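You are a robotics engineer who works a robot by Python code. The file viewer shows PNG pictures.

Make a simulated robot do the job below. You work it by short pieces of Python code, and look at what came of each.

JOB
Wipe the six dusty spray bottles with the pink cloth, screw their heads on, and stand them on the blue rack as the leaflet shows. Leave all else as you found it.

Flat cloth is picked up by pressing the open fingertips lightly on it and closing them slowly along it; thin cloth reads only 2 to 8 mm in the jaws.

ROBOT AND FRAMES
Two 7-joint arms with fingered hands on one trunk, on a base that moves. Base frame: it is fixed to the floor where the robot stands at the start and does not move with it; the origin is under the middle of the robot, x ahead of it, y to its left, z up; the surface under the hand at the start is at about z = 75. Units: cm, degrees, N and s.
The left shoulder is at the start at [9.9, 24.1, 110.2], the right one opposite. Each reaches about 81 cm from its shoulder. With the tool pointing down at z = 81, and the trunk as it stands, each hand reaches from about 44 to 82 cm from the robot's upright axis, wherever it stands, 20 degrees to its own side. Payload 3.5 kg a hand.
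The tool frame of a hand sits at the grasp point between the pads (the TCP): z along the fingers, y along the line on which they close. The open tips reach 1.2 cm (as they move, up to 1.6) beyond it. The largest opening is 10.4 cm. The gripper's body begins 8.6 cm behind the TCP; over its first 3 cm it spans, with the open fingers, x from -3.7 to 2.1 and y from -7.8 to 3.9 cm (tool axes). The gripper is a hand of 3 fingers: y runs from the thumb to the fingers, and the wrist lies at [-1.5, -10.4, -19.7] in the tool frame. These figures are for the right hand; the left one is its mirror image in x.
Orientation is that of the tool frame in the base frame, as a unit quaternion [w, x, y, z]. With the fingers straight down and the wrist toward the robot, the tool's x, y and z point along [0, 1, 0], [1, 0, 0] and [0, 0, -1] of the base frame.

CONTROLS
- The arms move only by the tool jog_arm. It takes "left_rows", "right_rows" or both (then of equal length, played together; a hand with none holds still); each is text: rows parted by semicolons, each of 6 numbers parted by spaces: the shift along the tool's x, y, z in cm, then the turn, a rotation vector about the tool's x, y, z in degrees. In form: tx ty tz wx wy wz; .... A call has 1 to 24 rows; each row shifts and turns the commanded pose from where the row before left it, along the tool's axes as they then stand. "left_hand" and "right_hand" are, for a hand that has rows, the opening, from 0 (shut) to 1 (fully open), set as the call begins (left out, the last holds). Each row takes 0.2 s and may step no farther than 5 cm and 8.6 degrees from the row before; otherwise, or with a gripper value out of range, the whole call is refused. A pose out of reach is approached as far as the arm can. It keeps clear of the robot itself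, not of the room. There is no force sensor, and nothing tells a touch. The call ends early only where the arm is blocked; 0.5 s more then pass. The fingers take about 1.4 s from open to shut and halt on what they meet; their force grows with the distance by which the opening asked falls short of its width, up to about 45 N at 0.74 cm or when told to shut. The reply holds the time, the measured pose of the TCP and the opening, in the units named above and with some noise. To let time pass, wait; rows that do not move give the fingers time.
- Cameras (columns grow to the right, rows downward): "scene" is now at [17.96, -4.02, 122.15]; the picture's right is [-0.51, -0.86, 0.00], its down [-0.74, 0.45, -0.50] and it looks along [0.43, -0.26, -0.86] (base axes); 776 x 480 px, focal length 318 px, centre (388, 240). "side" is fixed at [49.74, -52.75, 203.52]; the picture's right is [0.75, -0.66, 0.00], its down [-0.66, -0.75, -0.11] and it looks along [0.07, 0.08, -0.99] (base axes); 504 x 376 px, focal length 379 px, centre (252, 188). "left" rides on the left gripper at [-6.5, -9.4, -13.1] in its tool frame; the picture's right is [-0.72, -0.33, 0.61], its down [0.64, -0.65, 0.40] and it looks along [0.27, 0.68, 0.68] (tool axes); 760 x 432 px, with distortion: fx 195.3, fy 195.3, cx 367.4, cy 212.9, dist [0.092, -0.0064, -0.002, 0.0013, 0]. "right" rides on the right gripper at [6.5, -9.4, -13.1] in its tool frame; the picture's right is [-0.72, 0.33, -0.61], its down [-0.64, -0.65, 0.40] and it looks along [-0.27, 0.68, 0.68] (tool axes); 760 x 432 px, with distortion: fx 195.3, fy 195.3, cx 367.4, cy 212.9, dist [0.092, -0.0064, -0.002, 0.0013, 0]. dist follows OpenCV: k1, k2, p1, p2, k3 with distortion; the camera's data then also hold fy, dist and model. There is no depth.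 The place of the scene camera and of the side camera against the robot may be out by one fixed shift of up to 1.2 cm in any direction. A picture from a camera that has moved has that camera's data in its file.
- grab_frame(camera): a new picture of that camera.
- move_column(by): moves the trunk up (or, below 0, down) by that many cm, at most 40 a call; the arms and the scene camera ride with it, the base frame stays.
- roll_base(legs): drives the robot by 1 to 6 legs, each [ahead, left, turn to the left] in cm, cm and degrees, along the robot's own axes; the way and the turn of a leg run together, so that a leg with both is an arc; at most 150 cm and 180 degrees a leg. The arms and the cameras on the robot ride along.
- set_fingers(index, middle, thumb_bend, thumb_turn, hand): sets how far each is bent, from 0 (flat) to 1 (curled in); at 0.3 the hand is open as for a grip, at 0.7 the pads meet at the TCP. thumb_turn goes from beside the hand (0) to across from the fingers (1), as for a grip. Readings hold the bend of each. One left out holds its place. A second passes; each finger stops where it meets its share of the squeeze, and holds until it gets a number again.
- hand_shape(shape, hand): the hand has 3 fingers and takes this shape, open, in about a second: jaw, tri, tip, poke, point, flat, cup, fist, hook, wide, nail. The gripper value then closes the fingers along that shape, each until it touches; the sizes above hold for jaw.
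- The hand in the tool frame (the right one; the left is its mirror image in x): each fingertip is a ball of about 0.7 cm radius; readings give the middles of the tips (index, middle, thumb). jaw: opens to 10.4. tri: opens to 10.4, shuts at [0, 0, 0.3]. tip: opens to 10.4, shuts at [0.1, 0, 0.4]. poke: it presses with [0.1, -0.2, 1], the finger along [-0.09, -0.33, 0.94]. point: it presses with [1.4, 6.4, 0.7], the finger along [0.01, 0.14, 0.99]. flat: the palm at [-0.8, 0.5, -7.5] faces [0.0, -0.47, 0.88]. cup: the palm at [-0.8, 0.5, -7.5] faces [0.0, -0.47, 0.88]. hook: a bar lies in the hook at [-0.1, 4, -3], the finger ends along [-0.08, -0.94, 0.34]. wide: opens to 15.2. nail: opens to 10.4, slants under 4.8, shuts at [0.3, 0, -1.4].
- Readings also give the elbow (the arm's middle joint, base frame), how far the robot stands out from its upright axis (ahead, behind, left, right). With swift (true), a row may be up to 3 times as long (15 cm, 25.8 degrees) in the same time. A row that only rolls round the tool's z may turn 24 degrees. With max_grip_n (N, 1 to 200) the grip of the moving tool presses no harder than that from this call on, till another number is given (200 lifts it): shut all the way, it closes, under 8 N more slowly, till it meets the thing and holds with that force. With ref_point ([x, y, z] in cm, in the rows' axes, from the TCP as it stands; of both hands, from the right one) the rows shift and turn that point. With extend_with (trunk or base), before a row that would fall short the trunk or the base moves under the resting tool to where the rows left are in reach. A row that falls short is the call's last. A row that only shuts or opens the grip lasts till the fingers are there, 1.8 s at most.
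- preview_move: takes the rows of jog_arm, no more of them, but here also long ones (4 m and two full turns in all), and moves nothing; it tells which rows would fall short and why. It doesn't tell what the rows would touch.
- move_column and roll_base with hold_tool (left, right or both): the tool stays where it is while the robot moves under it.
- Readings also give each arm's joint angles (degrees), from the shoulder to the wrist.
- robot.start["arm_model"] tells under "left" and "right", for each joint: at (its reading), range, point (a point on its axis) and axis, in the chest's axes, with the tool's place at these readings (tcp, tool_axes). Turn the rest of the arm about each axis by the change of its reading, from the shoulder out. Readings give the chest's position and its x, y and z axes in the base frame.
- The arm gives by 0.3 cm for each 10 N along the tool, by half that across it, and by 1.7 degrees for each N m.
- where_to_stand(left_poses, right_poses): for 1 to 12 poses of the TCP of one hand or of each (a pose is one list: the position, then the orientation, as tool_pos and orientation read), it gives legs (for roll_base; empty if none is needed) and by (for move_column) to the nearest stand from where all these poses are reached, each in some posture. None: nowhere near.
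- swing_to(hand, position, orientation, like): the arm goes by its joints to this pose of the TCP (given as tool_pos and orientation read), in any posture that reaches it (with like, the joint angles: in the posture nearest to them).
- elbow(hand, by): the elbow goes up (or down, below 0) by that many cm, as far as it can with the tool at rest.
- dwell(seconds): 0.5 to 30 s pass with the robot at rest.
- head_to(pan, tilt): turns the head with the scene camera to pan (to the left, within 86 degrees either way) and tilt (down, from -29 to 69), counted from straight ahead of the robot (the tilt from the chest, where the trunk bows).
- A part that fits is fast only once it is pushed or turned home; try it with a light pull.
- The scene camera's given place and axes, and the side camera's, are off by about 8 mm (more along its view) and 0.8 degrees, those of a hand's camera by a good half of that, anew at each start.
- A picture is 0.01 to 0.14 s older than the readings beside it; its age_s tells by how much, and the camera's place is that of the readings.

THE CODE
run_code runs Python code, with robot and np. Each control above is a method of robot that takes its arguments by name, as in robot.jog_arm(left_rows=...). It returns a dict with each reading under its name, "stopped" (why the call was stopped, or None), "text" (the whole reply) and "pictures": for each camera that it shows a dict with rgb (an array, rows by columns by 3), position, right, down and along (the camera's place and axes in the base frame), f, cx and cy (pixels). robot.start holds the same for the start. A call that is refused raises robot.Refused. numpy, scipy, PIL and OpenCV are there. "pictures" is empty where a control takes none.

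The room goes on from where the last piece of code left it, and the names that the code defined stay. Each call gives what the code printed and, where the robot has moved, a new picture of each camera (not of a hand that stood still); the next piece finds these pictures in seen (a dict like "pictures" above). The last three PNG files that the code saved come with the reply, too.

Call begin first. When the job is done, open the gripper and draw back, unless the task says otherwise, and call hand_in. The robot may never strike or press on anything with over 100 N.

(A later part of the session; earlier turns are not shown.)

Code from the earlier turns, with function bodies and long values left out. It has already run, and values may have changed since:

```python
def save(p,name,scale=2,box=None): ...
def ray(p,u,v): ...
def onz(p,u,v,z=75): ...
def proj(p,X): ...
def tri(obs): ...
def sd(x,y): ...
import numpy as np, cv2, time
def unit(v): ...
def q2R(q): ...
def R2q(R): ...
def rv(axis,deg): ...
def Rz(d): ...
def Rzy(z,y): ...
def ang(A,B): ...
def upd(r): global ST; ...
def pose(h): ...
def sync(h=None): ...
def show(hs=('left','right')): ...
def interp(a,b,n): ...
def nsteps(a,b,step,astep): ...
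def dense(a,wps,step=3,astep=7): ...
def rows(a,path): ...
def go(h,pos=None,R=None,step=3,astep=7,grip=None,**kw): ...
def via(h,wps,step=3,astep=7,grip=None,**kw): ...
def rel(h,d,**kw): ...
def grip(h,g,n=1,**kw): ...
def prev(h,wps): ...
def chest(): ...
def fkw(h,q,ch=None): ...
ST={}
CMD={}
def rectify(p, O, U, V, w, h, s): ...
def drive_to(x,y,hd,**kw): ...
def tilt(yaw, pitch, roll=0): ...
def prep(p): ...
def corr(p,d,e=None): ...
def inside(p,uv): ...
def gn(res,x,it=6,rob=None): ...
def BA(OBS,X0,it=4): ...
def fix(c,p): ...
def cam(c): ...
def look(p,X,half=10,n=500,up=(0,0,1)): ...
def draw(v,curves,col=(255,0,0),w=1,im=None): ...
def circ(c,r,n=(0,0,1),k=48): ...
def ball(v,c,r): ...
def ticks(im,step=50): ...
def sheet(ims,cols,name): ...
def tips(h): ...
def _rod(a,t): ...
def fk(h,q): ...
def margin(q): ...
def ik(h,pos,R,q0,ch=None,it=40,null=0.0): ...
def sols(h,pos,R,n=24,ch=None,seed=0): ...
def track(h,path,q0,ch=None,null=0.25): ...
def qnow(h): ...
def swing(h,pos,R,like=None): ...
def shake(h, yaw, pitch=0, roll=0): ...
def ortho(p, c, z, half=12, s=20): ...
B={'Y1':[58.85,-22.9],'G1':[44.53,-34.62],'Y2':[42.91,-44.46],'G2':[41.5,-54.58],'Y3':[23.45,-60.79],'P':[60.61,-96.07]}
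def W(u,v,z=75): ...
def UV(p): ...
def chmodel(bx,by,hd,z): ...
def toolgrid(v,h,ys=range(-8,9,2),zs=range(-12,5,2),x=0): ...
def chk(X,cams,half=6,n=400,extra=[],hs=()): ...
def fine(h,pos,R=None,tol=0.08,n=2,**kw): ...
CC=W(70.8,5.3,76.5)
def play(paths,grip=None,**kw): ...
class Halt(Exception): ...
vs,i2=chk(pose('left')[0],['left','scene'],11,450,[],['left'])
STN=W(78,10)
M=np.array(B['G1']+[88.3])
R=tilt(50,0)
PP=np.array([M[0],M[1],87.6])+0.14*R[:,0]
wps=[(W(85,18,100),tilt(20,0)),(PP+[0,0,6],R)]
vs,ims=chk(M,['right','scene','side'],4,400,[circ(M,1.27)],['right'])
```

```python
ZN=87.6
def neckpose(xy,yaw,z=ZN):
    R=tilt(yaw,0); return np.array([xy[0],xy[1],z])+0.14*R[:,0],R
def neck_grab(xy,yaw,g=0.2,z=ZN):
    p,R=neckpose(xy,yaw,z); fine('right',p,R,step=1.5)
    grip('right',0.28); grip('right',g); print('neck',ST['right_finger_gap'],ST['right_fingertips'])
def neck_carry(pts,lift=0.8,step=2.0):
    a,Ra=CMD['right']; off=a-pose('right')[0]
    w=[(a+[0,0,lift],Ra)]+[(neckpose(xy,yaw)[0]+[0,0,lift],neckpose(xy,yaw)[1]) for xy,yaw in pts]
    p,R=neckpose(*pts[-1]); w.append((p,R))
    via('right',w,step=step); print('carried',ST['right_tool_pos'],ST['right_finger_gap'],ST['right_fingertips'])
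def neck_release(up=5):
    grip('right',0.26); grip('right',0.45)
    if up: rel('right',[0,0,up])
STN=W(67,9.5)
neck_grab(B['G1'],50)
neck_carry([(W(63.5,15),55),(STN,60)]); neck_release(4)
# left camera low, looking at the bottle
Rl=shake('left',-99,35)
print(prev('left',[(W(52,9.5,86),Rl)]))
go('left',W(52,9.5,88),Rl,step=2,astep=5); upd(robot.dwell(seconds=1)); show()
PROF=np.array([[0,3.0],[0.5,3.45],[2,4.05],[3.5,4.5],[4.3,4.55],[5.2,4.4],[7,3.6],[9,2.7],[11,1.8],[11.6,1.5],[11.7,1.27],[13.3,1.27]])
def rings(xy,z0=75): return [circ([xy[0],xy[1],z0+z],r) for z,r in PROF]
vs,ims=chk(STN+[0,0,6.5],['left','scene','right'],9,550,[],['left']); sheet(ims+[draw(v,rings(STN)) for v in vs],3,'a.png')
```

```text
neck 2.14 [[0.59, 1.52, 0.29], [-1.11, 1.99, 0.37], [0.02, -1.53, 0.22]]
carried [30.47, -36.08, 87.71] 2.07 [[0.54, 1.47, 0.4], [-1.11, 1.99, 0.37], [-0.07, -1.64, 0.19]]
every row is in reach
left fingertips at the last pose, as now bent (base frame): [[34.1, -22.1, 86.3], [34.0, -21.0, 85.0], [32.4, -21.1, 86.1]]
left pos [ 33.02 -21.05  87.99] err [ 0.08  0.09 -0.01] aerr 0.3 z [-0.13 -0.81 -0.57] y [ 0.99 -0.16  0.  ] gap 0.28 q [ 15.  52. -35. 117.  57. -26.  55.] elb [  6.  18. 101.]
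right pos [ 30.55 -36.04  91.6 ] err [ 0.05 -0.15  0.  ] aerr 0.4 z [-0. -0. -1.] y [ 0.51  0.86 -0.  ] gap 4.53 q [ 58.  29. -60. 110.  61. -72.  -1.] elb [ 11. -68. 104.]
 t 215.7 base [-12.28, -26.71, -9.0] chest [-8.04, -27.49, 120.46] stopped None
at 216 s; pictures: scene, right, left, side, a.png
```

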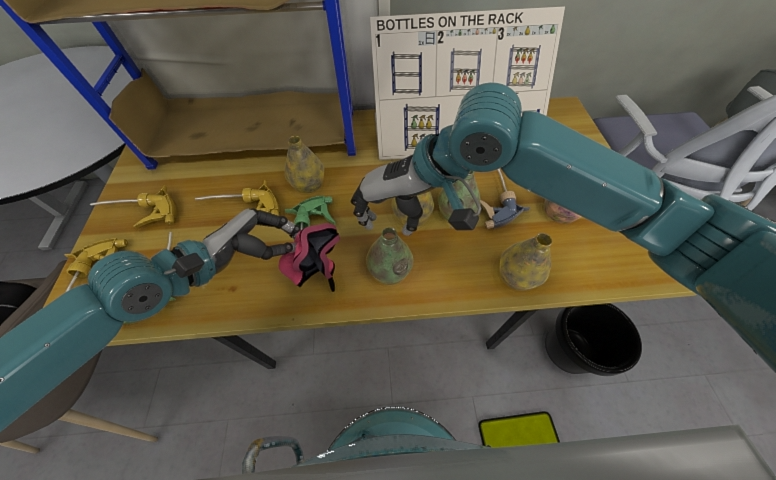

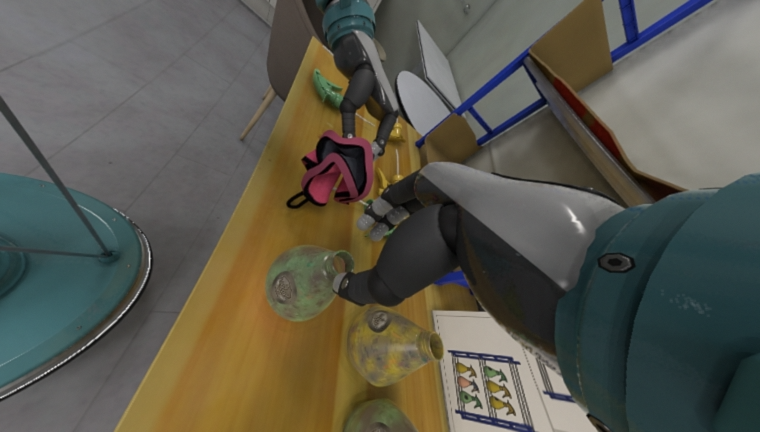

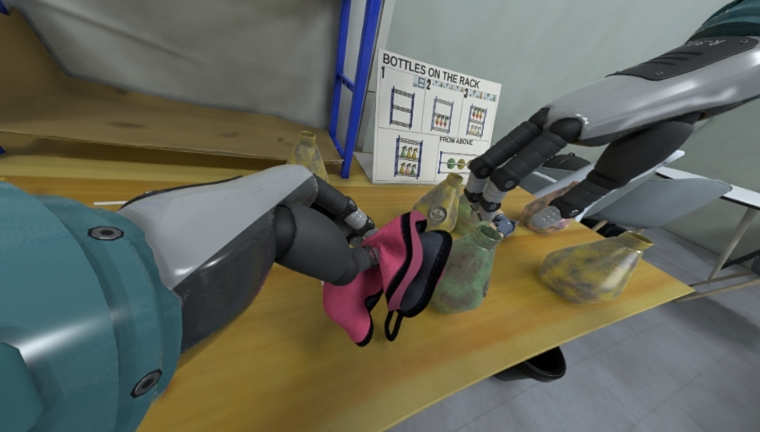

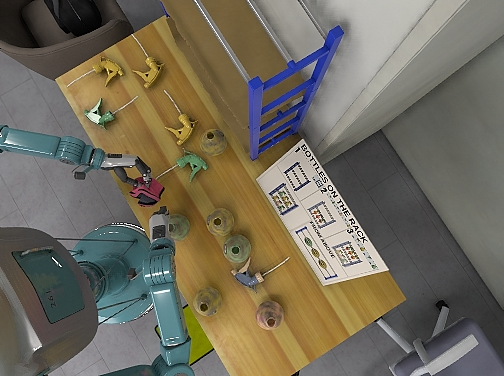

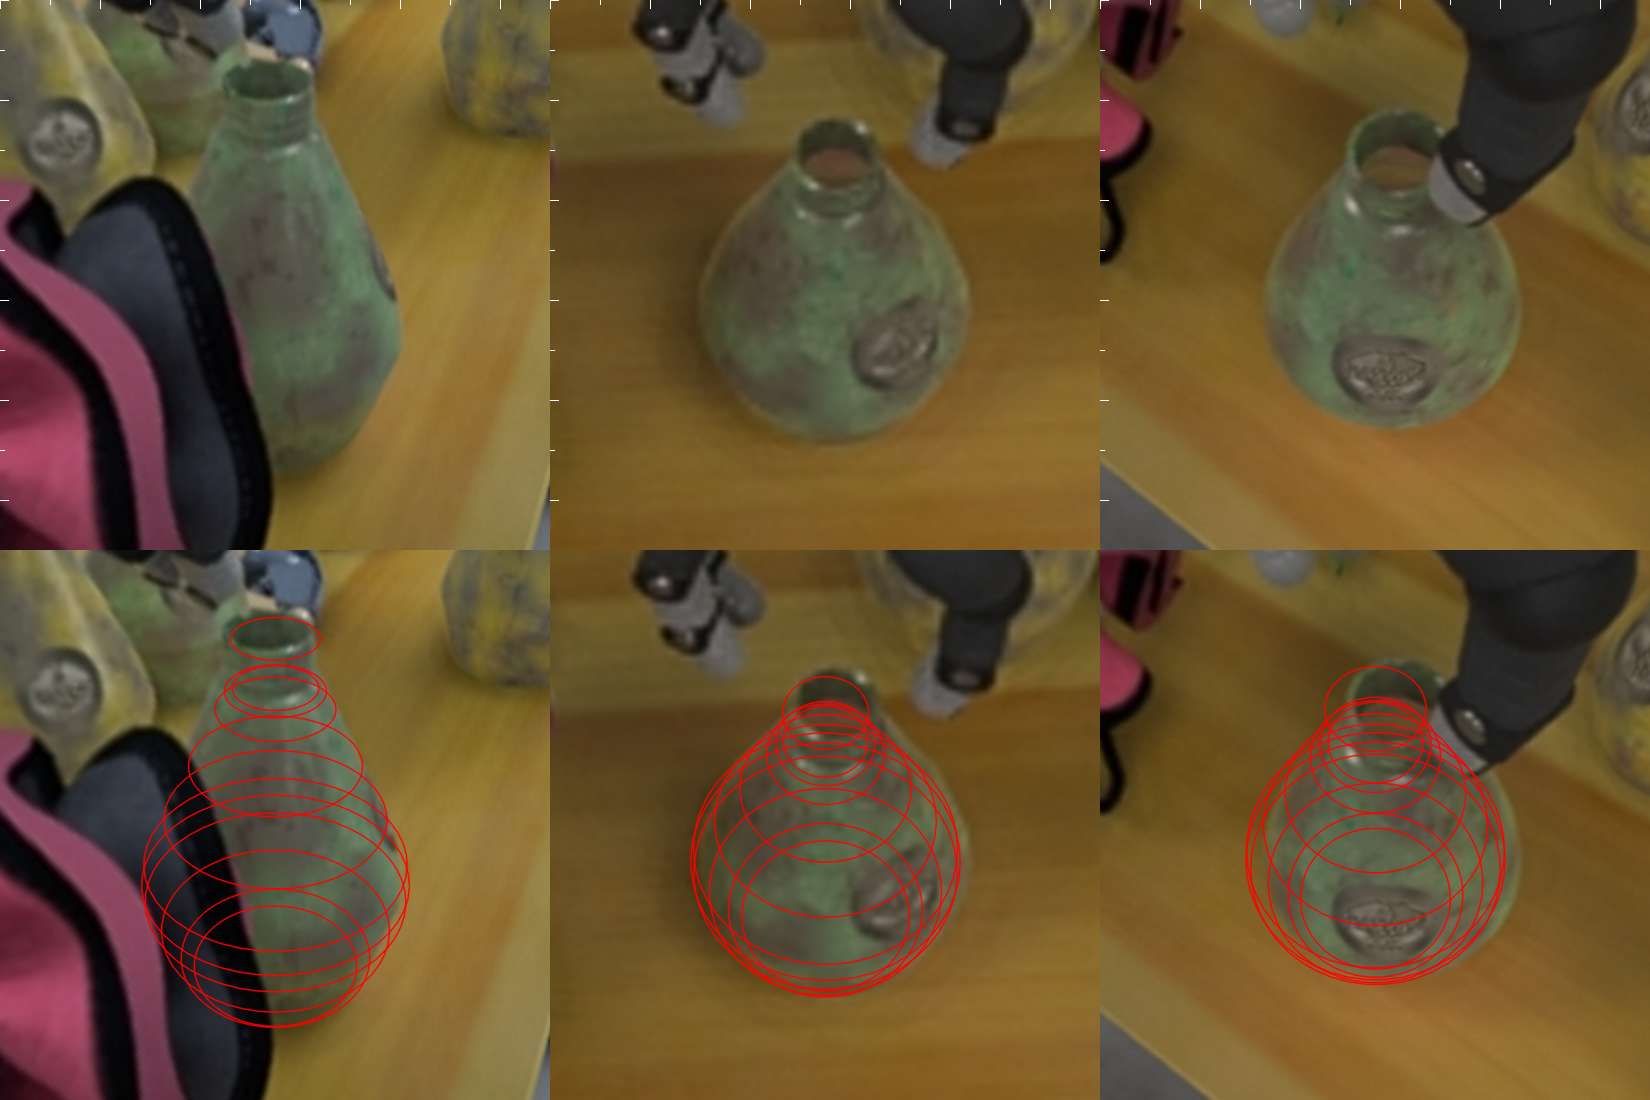

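```python
src4=r'''
from scipy.ndimage import map_coordinates
PROF=np.array([[0,2.9],[0.5,3.3],[2,3.95],[3.5,4.42],[4.3,4.52],[5.2,4.38],[7,3.6],[9,2.7],[11,1.8],[11.6,1.5],[11.7,1.27],[13.3,1.27]])
def rad(z): return np.interp(z,PROF[:,0],PROF[:,1])
def slope(z): return (rad(z+0.4)-rad(z-0.4))/0.8
def outline(o,base,zs=np.arange(0.5,11.01,0.25)):
    # silhouette points with their outward normals, and the mouth's rim
    d=np.asarray(o)-base; rho=np.hypot(d[0],d[1]); a0=np.arctan2(d[1],d[0]); P=[];N=[]
    r=rad(zs); s=slope(zs); c=(r+s*(d[2]-zs))/rho
    for sg in (1,-1):
        m=np.abs(c)<1; t=a0+sg*np.arccos(c[m])
        P.append(np.stack([r[m]*np.cos(t),r[m]*np.sin(t),zs[m]],1)); N.append(np.stack([np.cos(t),np.sin(t),-s[m]],1))
    return np.concatenate(P),np.concatenate(N)
def lab(v,sig=1.5):
    L=cv2.cvtColor(v['rgb'],cv2.COLOR_RGB2LAB).astype(np.float32); return cv2.GaussianBlur(L,(0,0),sig)
def samp(L,uv): return np.stack([map_coordinates(L[...,k],[uv[...,1],uv[...,0]],order=1,mode='nearest') for k in range(3)],-1)
def fitbottle(ps,xy,z0=75,rng=1.2,wm=1.0):
    base=np.array([xy[0],xy[1],z0]); data=[]
    t=np.linspace(0,2*np.pi,40,endpoint=False); rim=np.stack([np.cos(t),np.sin(t),0*t],1)
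    for p in ps:
        v=look(p,base+[0,0,7],10,400); L=lab(v); P,N=outline(v['position'],base); N/=np.linalg.norm(N,axis=1)[:,None]
        data.append((v,L,P,N))
    def score(off):
        s=0
        b=base+np.concatenate([off,np.zeros((len(off),1))],1)[:,None,:]
        for v,L,P,N in data:
            a=samp(L,proj(v,b+P+0.15*N))-samp(L,proj(v,b+P-0.15*N)); s=s+np.minimum(np.linalg.norm(a,axis=-1),14).mean(1)
            a=samp(L,proj(v,b+rim*1.2+[0,0,13.3]))-samp(L,proj(v,b+rim*0.9+[0,0,13.3])); s=s+wm*np.clip(a[...,0],-10,25).mean(1)*0.5
        return s
    c=np.zeros(2)
    for r,st in ((rng,0.12),(0.15,0.03)):
        g=np.arange(-r,r+1e-6,st); off=c+np.stack(np.meshgrid(g,g),-1).reshape(-1,2); s=score(off); c=off[np.argmax(s)]
    return base[:2]+c
def bdraw(v,xy,z0=75,im=None,col=(255,0,0)):
    base=np.array([xy[0],xy[1],z0]); P,N=outline(v['position'],base); n=len(P)//2
    return draw(v,[base+P[:n],base+P[n:],circ(base+[0,0,13.3],1.27)],col,1,im)
def unwrap(p,xy,z0=75,th0=0,s=22):
    # columns: angle from th0-180 to th0+180 (ccw from above), rows: top to bottom
    zs=np.linspace(13.3,0,int(14*s)); th=np.radians(th0+np.linspace(-180,180,int(28*s)))
    T,Z=np.meshgrid(th,zs); r=rad(Z); X=np.stack([xy[0]+r*np.cos(T),xy[1]+r*np.sin(T),z0+Z],-1)
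    N=np.stack([np.cos(T),np.sin(T),-slope(Z)],-1); N/=np.linalg.norm(N,axis=-1)[...,None]
    d=p['position']-X; d/=np.linalg.norm(d,axis=-1)[...,None]; c=(d*N).sum(-1)
    uv=proj(p,X).astype(np.float32); uv[(c<0.12)|(-(d@p['along'])<0.36)]=-10
    return cv2.remap(np.ascontiguousarray(p['rgb']),uv[...,0],uv[...,1],cv2.INTER_CUBIC)
def bright(im,g=1.4): return np.clip(im.astype(np.float32)*g,0,255).astype(np.uint8)
'''
open('lib4.py','w').write(src4); exec(src4)
ps=[cam(c) for c in ('left','scene','right')]
t=time.time()
for p in ps: print(fitbottle([p],STN))
xy=fitbottle(ps,STN); print(xy,STN,time.time()-t)
vs=[look(p,[*xy,81.5],9,500) for p in ps]
sheet([bdraw(v,xy) for v in vs],3,'a.png')
sheet([bright(unwrap(p,xy,th0=170)) for p in ps],1,'b.png')
BEF=ps
```

```text
[ 30.98 -36.38]
[ 30.86 -36.29]
[ 30.98 -36.35]
[ 30.92 -36.32] [ 30.62 -35.96  75.  ] 0.6793932914733887
at 218 s; pictures: a.png, b.png
```

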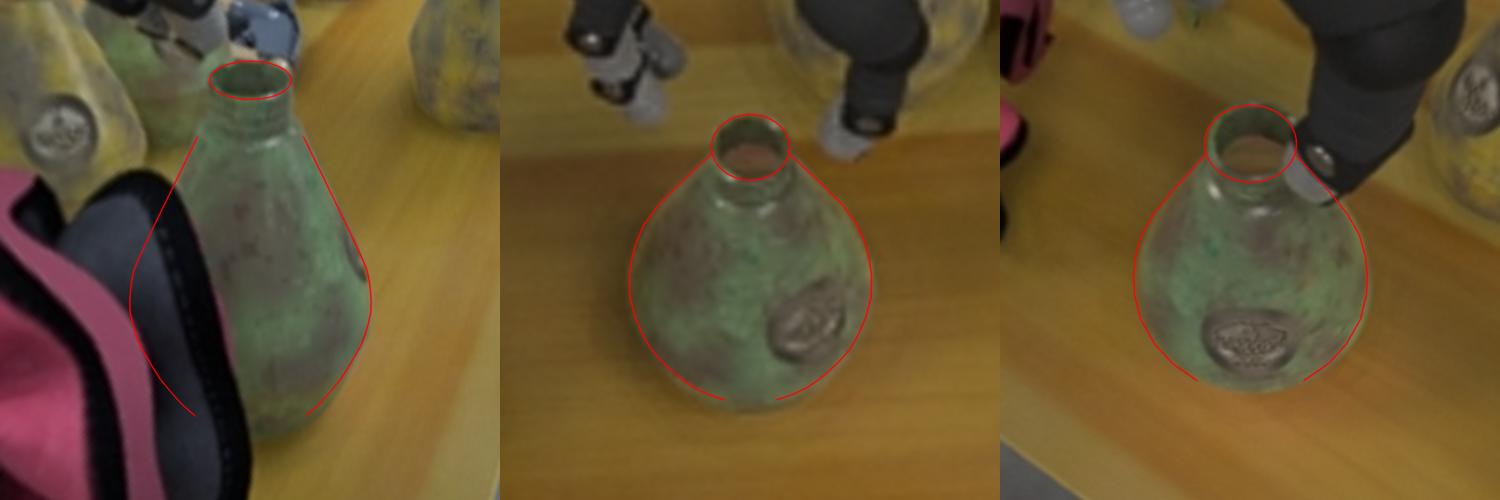

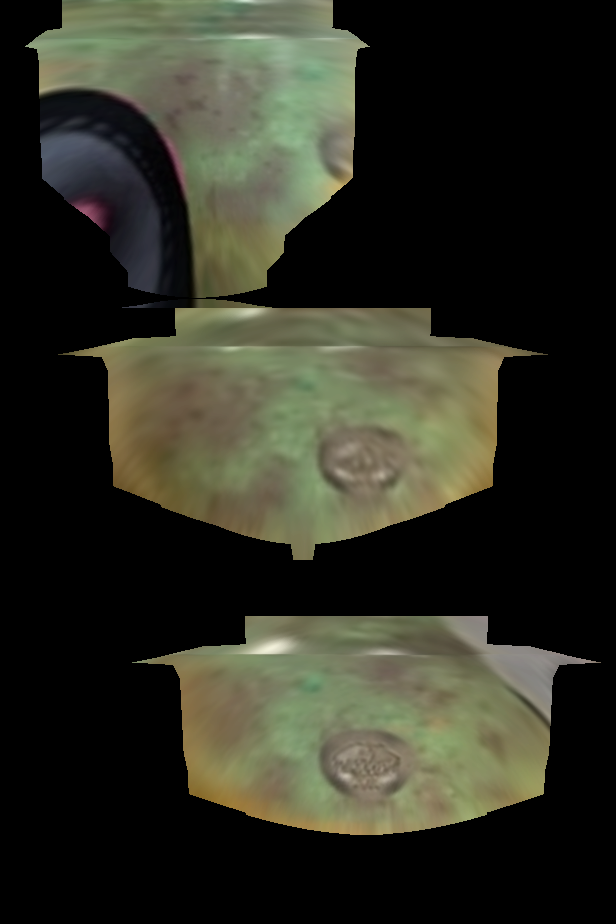

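```python
XY=xy.copy()
neck_grab(XY,70,0.2,ZN+0.1); rel('right',[0,0,-0.3]); show('right'); print(ST['right_fingertips'])
def wpose(th,z,d,pit=30,xy=None,dyaw=0):
    # TCP at distance d from the bottle's surface point (angle th, height z), along the tool's z
    xy=XY if xy is None else xy
    n=Rz(th)@np.array([1.,0,0]); S=np.array([xy[0],xy[1],75+z])+rad(z)*n
    R=shake('left',th+180+dyaw,pit); return S-d*R[:,2],R
print(prev('left',[wpose(115,8,10),wpose(115,8,4),wpose(135,8,4),wpose(85,8,4)]))
via('left',[wpose(115,8,10),wpose(115,8,4.5)],step=1.2); show()
vs,i1=chk([*XY,82],['left','scene','right'],11,500,[],['left'])
via('left',[wpose(t,8,4.5) for t in (125,135,125,115,105,95,85,95,105,115)],astep=5); show()
go('left',*wpose(115,8,12),step=2)
vs,i2=chk([*XY,82],['left','scene','right'],11,500,[],['left']); sheet(i1+i2,3,'a.png')
ps=[cam(c) for c in ('left','scene','right')]
sheet([bright(unwrap(p,XY,th0=170)) for pp in zip(BEF,ps) for p in pp],2,'b.png')
```

```text
neck 2.21 [[0.59, 1.49, 0.3], [-1.18, 1.85, 0.29], [0.07, -1.4, 0.21]]
right pos [ 30.85 -36.34  87.6 ] err [ 0.22 -0.18  0.  ] aerr 0.4 z [ 0.  0. -1.] y [0.35 0.94 0.  ] gap 2.07 q [ 57.  29. -63. 103.  68. -66. -18.] elb [ 10. -67. 103.]
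 t 223.2 base [-12.28, -26.72, -9.0] chest [-7.99, -27.46, 120.56] stopped None
[[0.59, 1.49, 0.3], [-1.13, 1.92, 0.43], [-0.04, -1.64, 0.28]]
every row is in reach
left fingertips at the last pose, as now bent (base frame): [[32.7, -30.6, 85.4], [32.8, -29.8, 83.9], [31.0, -29.6, 84.8]]
left pos [ 27.96 -29.86  85.4 ] err [0.02 0.08 0.15] aerr 0.3 z [ 0.37 -0.79 -0.5 ] y [0.91 0.42 0.  ] gap 0.22 q [-16.   4. -28. 123. -26. -36.  90.] elb [-11.  -2.  91.]
right pos [ 30.74 -36.28  87.42] err [ 0.11 -0.12 -0.18] aerr 0.4 z [ 0.  0. -1.] y [0.35 0.94 0.  ] gap 2.0 q [ 57.  29. -63. 103.  68. -66. -18.] elb [ 10. -67. 103.]
 t 226.1 base [-12.28, -26.71, -9.0] chest [-7.87, -27.37, 120.43] stopped None
NOTE ["left hand out of reach, approached as far as the arm can: row 4 (row 4: the arm would meet the robot's body; short by 0.3 cm and 2.0 degrees)"]
STOPPED None
Traceback (most recent call last):
  File "code41", line 12, in <module>
    via('left',[wpose(t,8,4.5) for t in (125,135,125,115,105,95,85,95,105,115)],astep=5); show()
    ~~~^^^^^^^^^^^^^^^^^^^^^^^^^^^^^^^^^^^^^^^^^^^^^^^^^^^^^^^^^^^^^^^^^^^^^^^^^^^^^^^^^
  File "code35", line 18, in play
    raise Halt('move ended short')
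Halt: move ended short
at 228 s; pictures: scene, right, left, side
```

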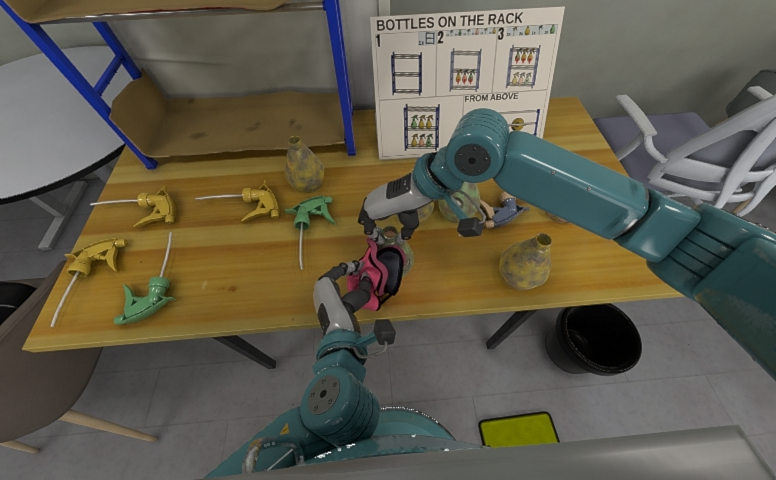

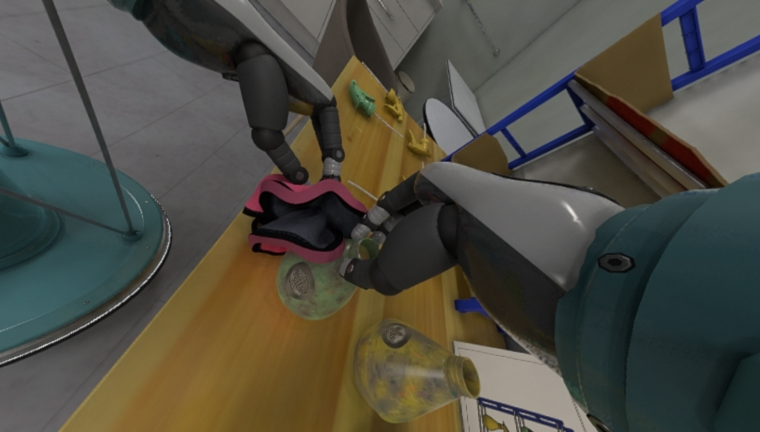

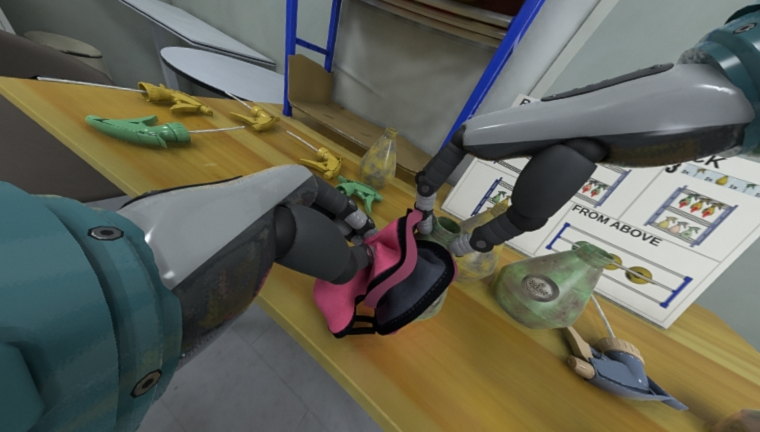

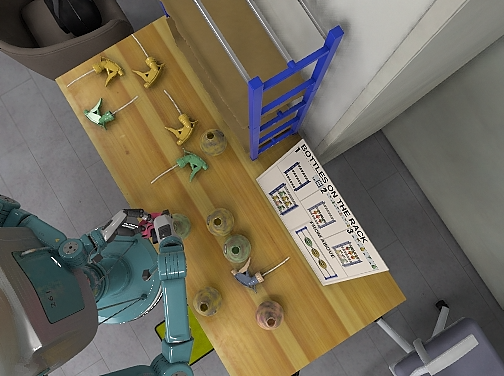

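```python
via('left',[wpose(t,8,4.5) for t in (120,110,100,90,80,70,80,90,100,110)],astep=5); show()
vs,i1=chk([*XY,82],['left','scene','right'],11,500,[],['left'])
go('left',*wpose(100,8,13),step=2)
vs,i2=chk([*XY,82],['left','scene','right'],11,500,[],['left']); sheet(i1+i2,3,'a.png')
ps=[cam(c) for c in ('left','scene','right')]
sheet([bright(unwrap(p,XY,th0=170)) for pp in zip(BEF,ps) for p in pp],2,'b.png'); print(fitbottle(ps,XY),XY,ST['right_fingertips'])
```

```text
left pos [ 28.42 -29.87  85.38] err [-0.09 -0.17  0.13] aerr 0.3 z [ 0.3  -0.81 -0.5 ] y [0.94 0.35 0.  ] gap 0.19 q [  7.  30. -53. 123. -33. -49. 127.] elb [ 1.  9. 93.]
right pos [ 30.75 -36.3   87.39] err [ 0.12 -0.14 -0.21] aerr 0.4 z [ 0.  0. -1.] y [0.35 0.94 0.  ] gap 2.04 q [ 57.  29. -63. 103.  68. -66. -18.] elb [ 10. -67. 103.]
 t 233.1 base [-12.28, -26.72, -9.0] chest [-8.15, -27.5, 120.51] stopped None
[ 31.25 -36.53] [ 30.92 -36.32] [[0.57, 1.62, 0.42], [-1.13, 1.92, 0.43], [-0.01, -1.79, 0.29]]
at 236 s; pictures: scene, left, side, a.png, b.png
```

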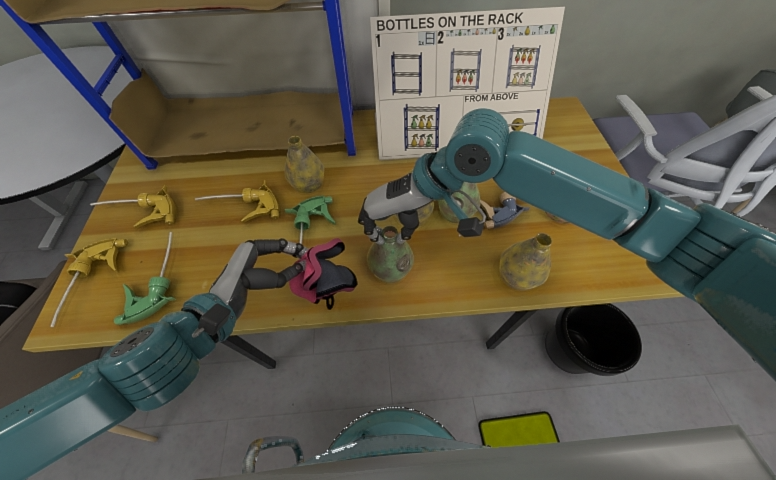

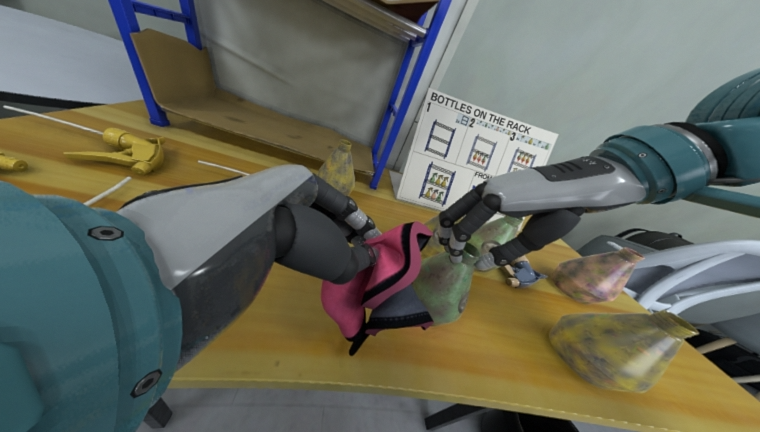

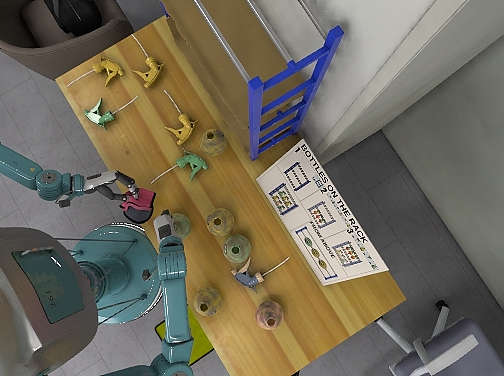

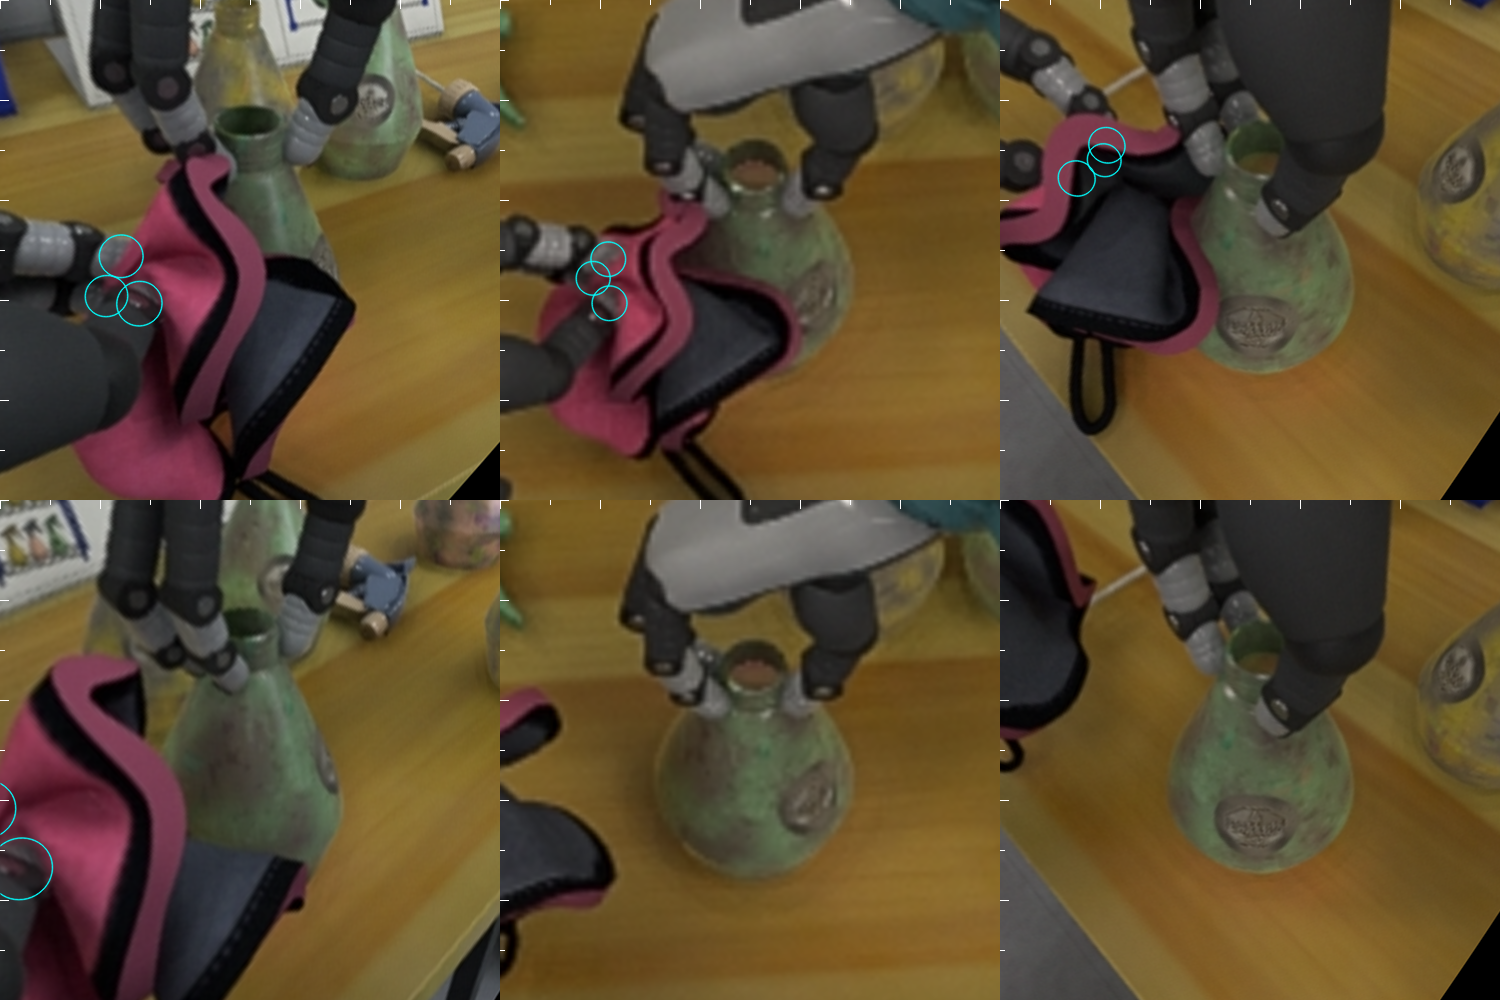

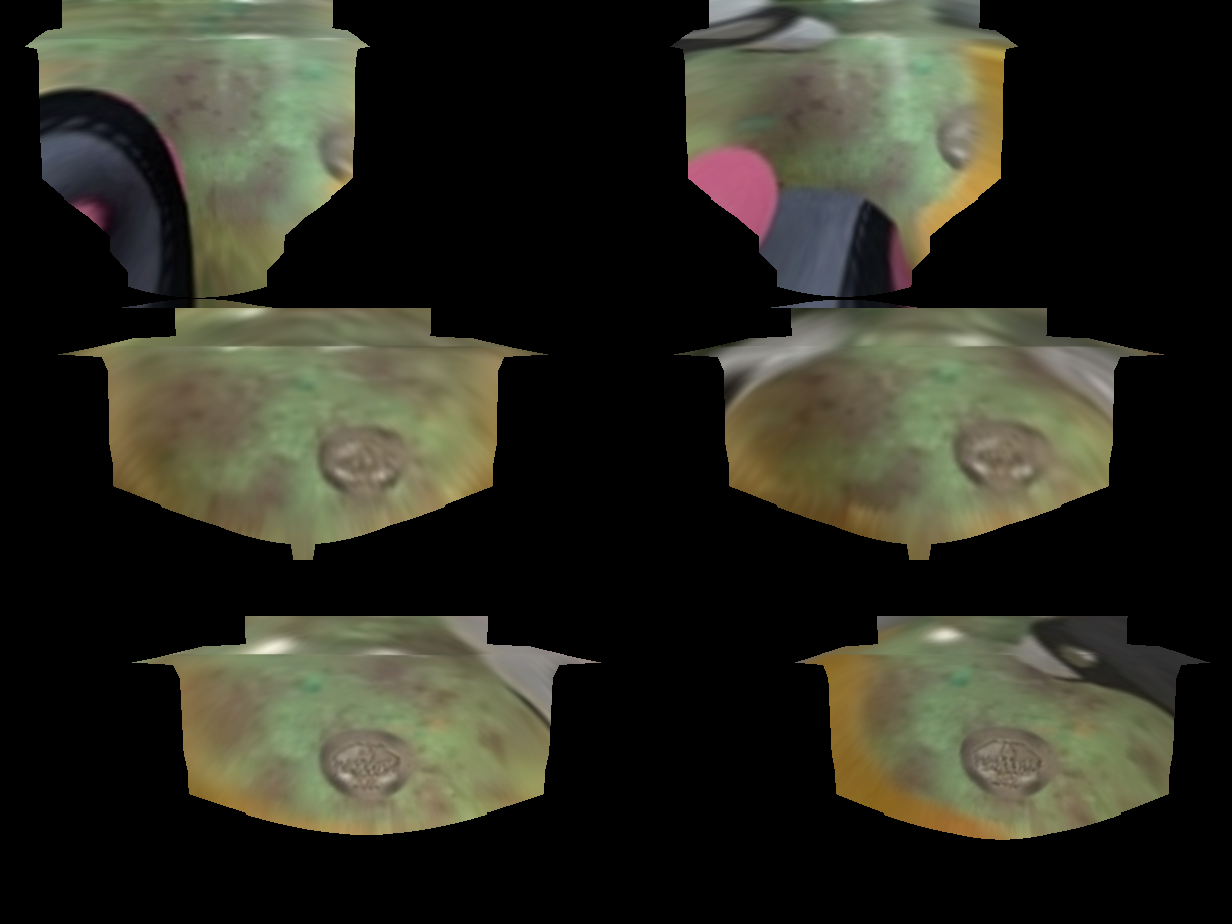

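```python
XY=np.array([31.25,-36.53])
def trial(d,z=8,ths=(110,120,110,100,90,80,90,100,110,120,110),**kw):
    via('left',[wpose(ths[0],z,7),wpose(ths[0],z,d)],step=1.2); show()
    via('left',[wpose(t,z,d) for t in ths[1:]],astep=5); show()
    vs,i1=chk([*XY,82],['left','scene','right'],11,500,[],['left'])
    go('left',*wpose(100,8,13),step=2)
    vs,i2=chk([*XY,82],['left','scene','right'],11,500,[],['left']); sheet(i1+i2,3,'a.png')
    ps=[cam(c) for c in ('left','scene','right')]; f=fitbottle(ps,XY)
    sheet([bright(unwrap(p,c,th0=170)) for pp in zip(BEF,ps) for p,c in zip(pp,(xy,f))],2,'b.png'); print(f,XY,ST['right_fingertips'])
    return f
f=trial(3.0)
```

```text
left pos [ 29.31 -31.46  84.54] err [ 0.03 -0.33  0.04] aerr 0.3 z [ 0.3  -0.81 -0.5 ] y [0.94 0.34 0.  ] gap 0.19 q [  8.  27. -52. 119. -33. -48. 126.] elb [ 1.  7. 92.]
right pos [ 30.75 -36.29  87.4 ] err [ 0.12 -0.13 -0.2 ] aerr 0.4 z [ 0.  0. -1.] y [0.35 0.94 0.  ] gap 2.04 q [ 57.  29. -63. 103.  68. -66. -18.] elb [ 10. -67. 103.]
 t 240.6 base [-12.28, -26.71, -9.0] chest [-7.91, -27.52, 120.55] stopped None
left pos [ 29.19 -31.42  84.6 ] err [-0.09 -0.29  0.1 ] aerr 0.3 z [ 0.3  -0.81 -0.5 ] y [0.94 0.35 0.  ] gap 0.19 q [  7.  26. -51. 119. -33. -48. 125.] elb [ 1.  7. 92.]
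right pos [ 30.76 -36.29  87.4 ] err [ 0.13 -0.13 -0.2 ] aerr 0.4 z [ 0.  0. -1.] y [0.35 0.94 0.  ] gap 2.04 q [ 57.  29. -63. 103.  68. -66. -18.] elb [ 10. -67. 103.]
 t 245.0 base [-12.28, -26.71, -9.0] chest [-7.91, -27.51, 120.58] stopped None
[ 31.25 -36.56] [ 31.25 -36.53] [[0.57, 1.62, 0.42], [-1.04, 1.82, 0.43], [-0.01, -1.79, 0.29]]
at 248 s; pictures: scene, left, side, a.png, b.png
```

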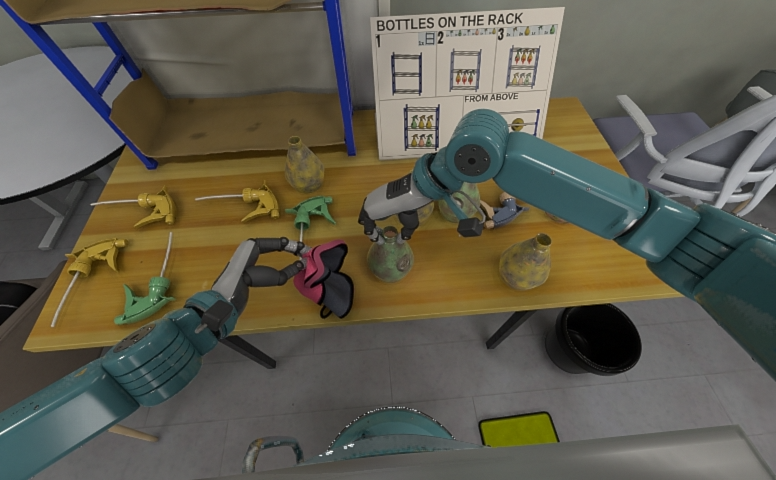

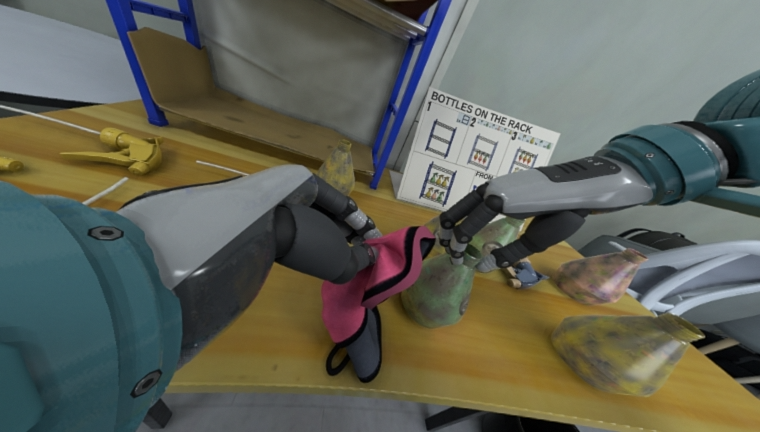

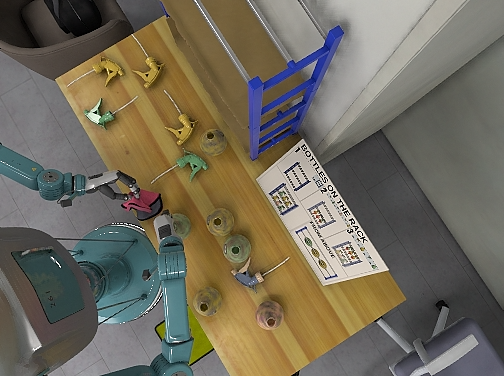

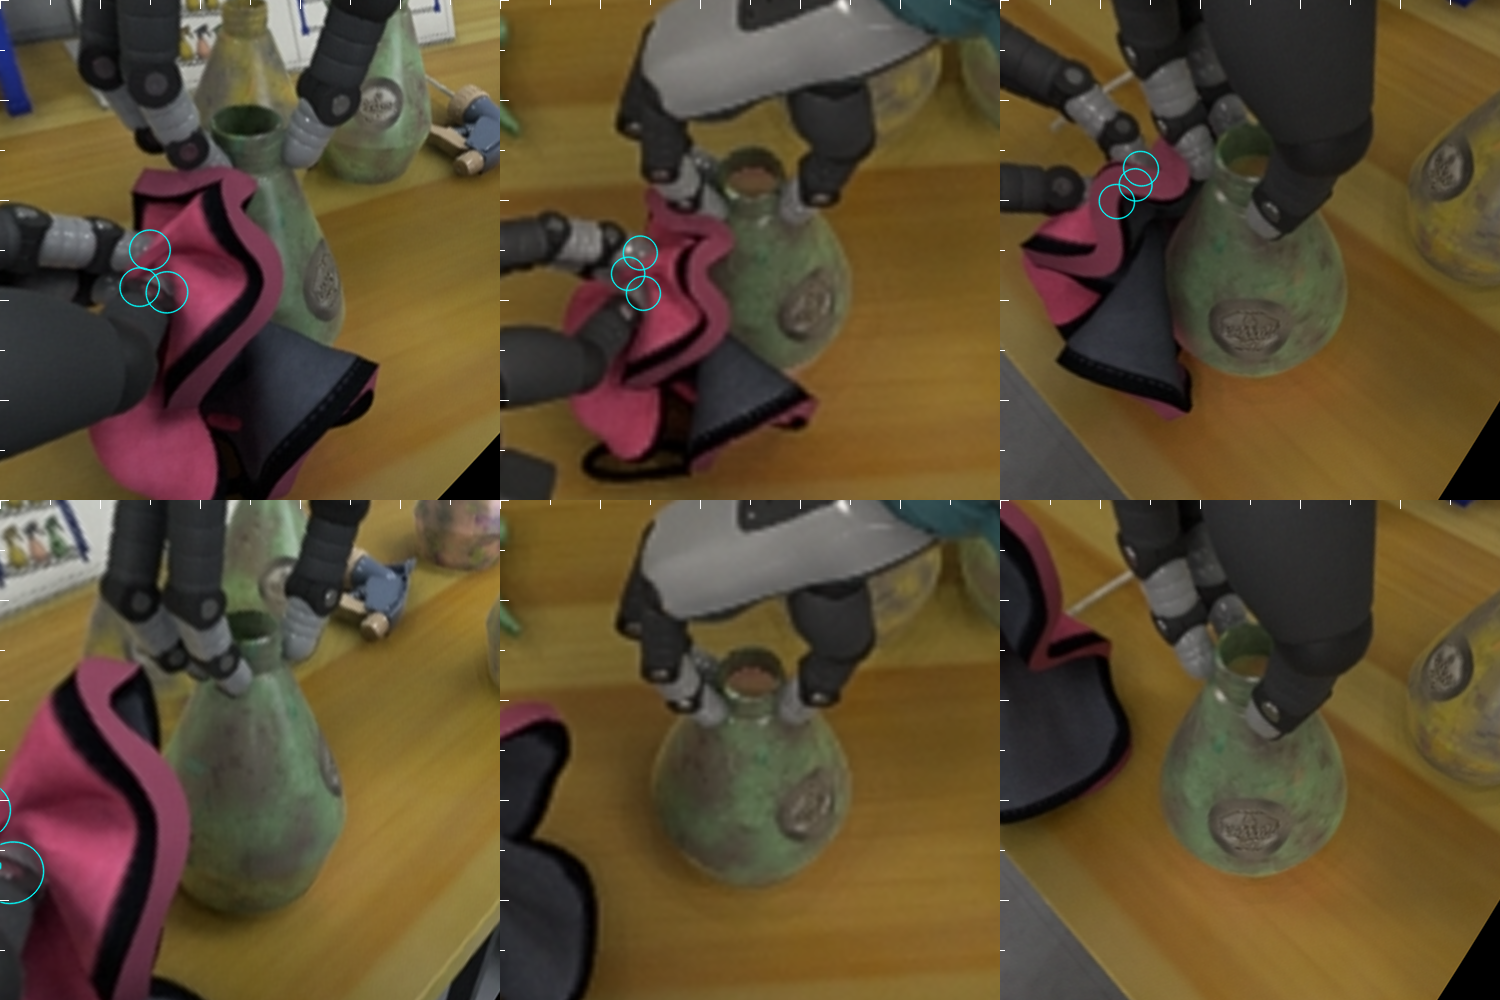

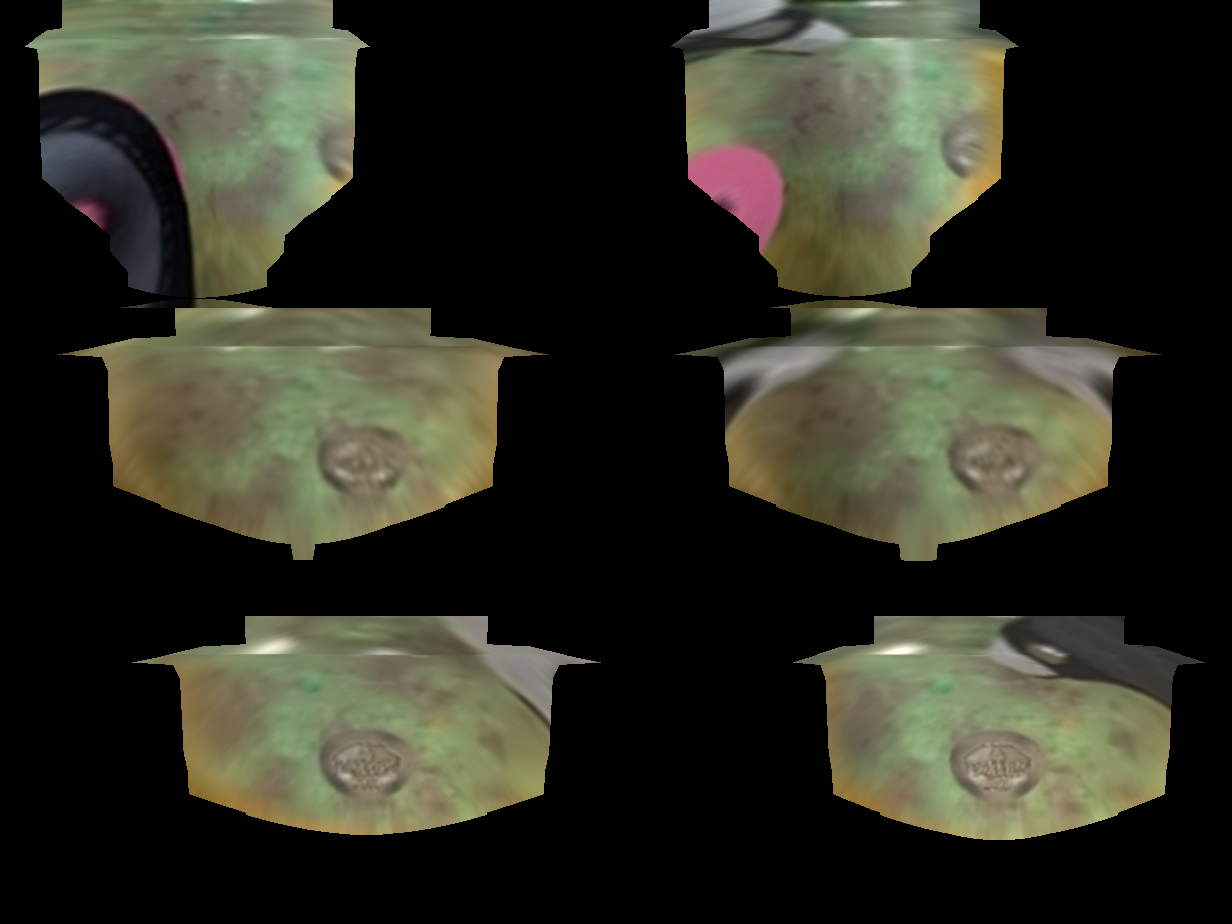

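```python
f=trial(1.9)
```

```text
left pos [ 29.52 -32.2   84.05] err [-0.09 -0.18  0.1 ] aerr 0.2 z [ 0.3  -0.82 -0.5 ] y [ 0.94  0.34 -0.  ] gap 0.19 q [  7.  25. -52. 117. -33. -46. 125.] elb [ 1.  6. 92.]
right pos [ 30.76 -36.33  87.39] err [ 0.13 -0.17 -0.21] aerr 0.4 z [ 0.  0. -1.] y [0.35 0.94 0.  ] gap 2.04 q [ 57.  29. -63. 103.  68. -66. -18.] elb [ 10. -67. 103.]
 t 252.8 base [-12.28, -26.71, -9.0] chest [-8.09, -27.51, 120.56] stopped None
left pos [ 29.66 -32.19  84.2 ] err [ 0.05 -0.17  0.25] aerr 0.4 z [ 0.3  -0.81 -0.5 ] y [ 0.94  0.35 -0.  ] gap 0.19 q [  6.  24. -50. 117. -33. -46. 123.] elb [ 1.  6. 92.]
right pos [ 30.77 -36.3   87.4 ] err [ 0.14 -0.14 -0.2 ] aerr 0.4 z [ 0.  0. -1.] y [0.35 0.94 0.  ] gap 2.04 q [ 57.  29. -63. 103.  68. -66. -18.] elb [ 10. -67. 103.]
 t 257.2 base [-12.28, -26.71, -9.0] chest [-7.97, -27.45, 120.45] stopped None
[ 31.25 -36.65] [ 31.25 -36.53] [[0.55, 1.51, 0.44], [-1.12, 1.81, 0.36], [-0.01, -1.79, 0.29]]
at 260 s; pictures: scene, side, a.png, b.png
```

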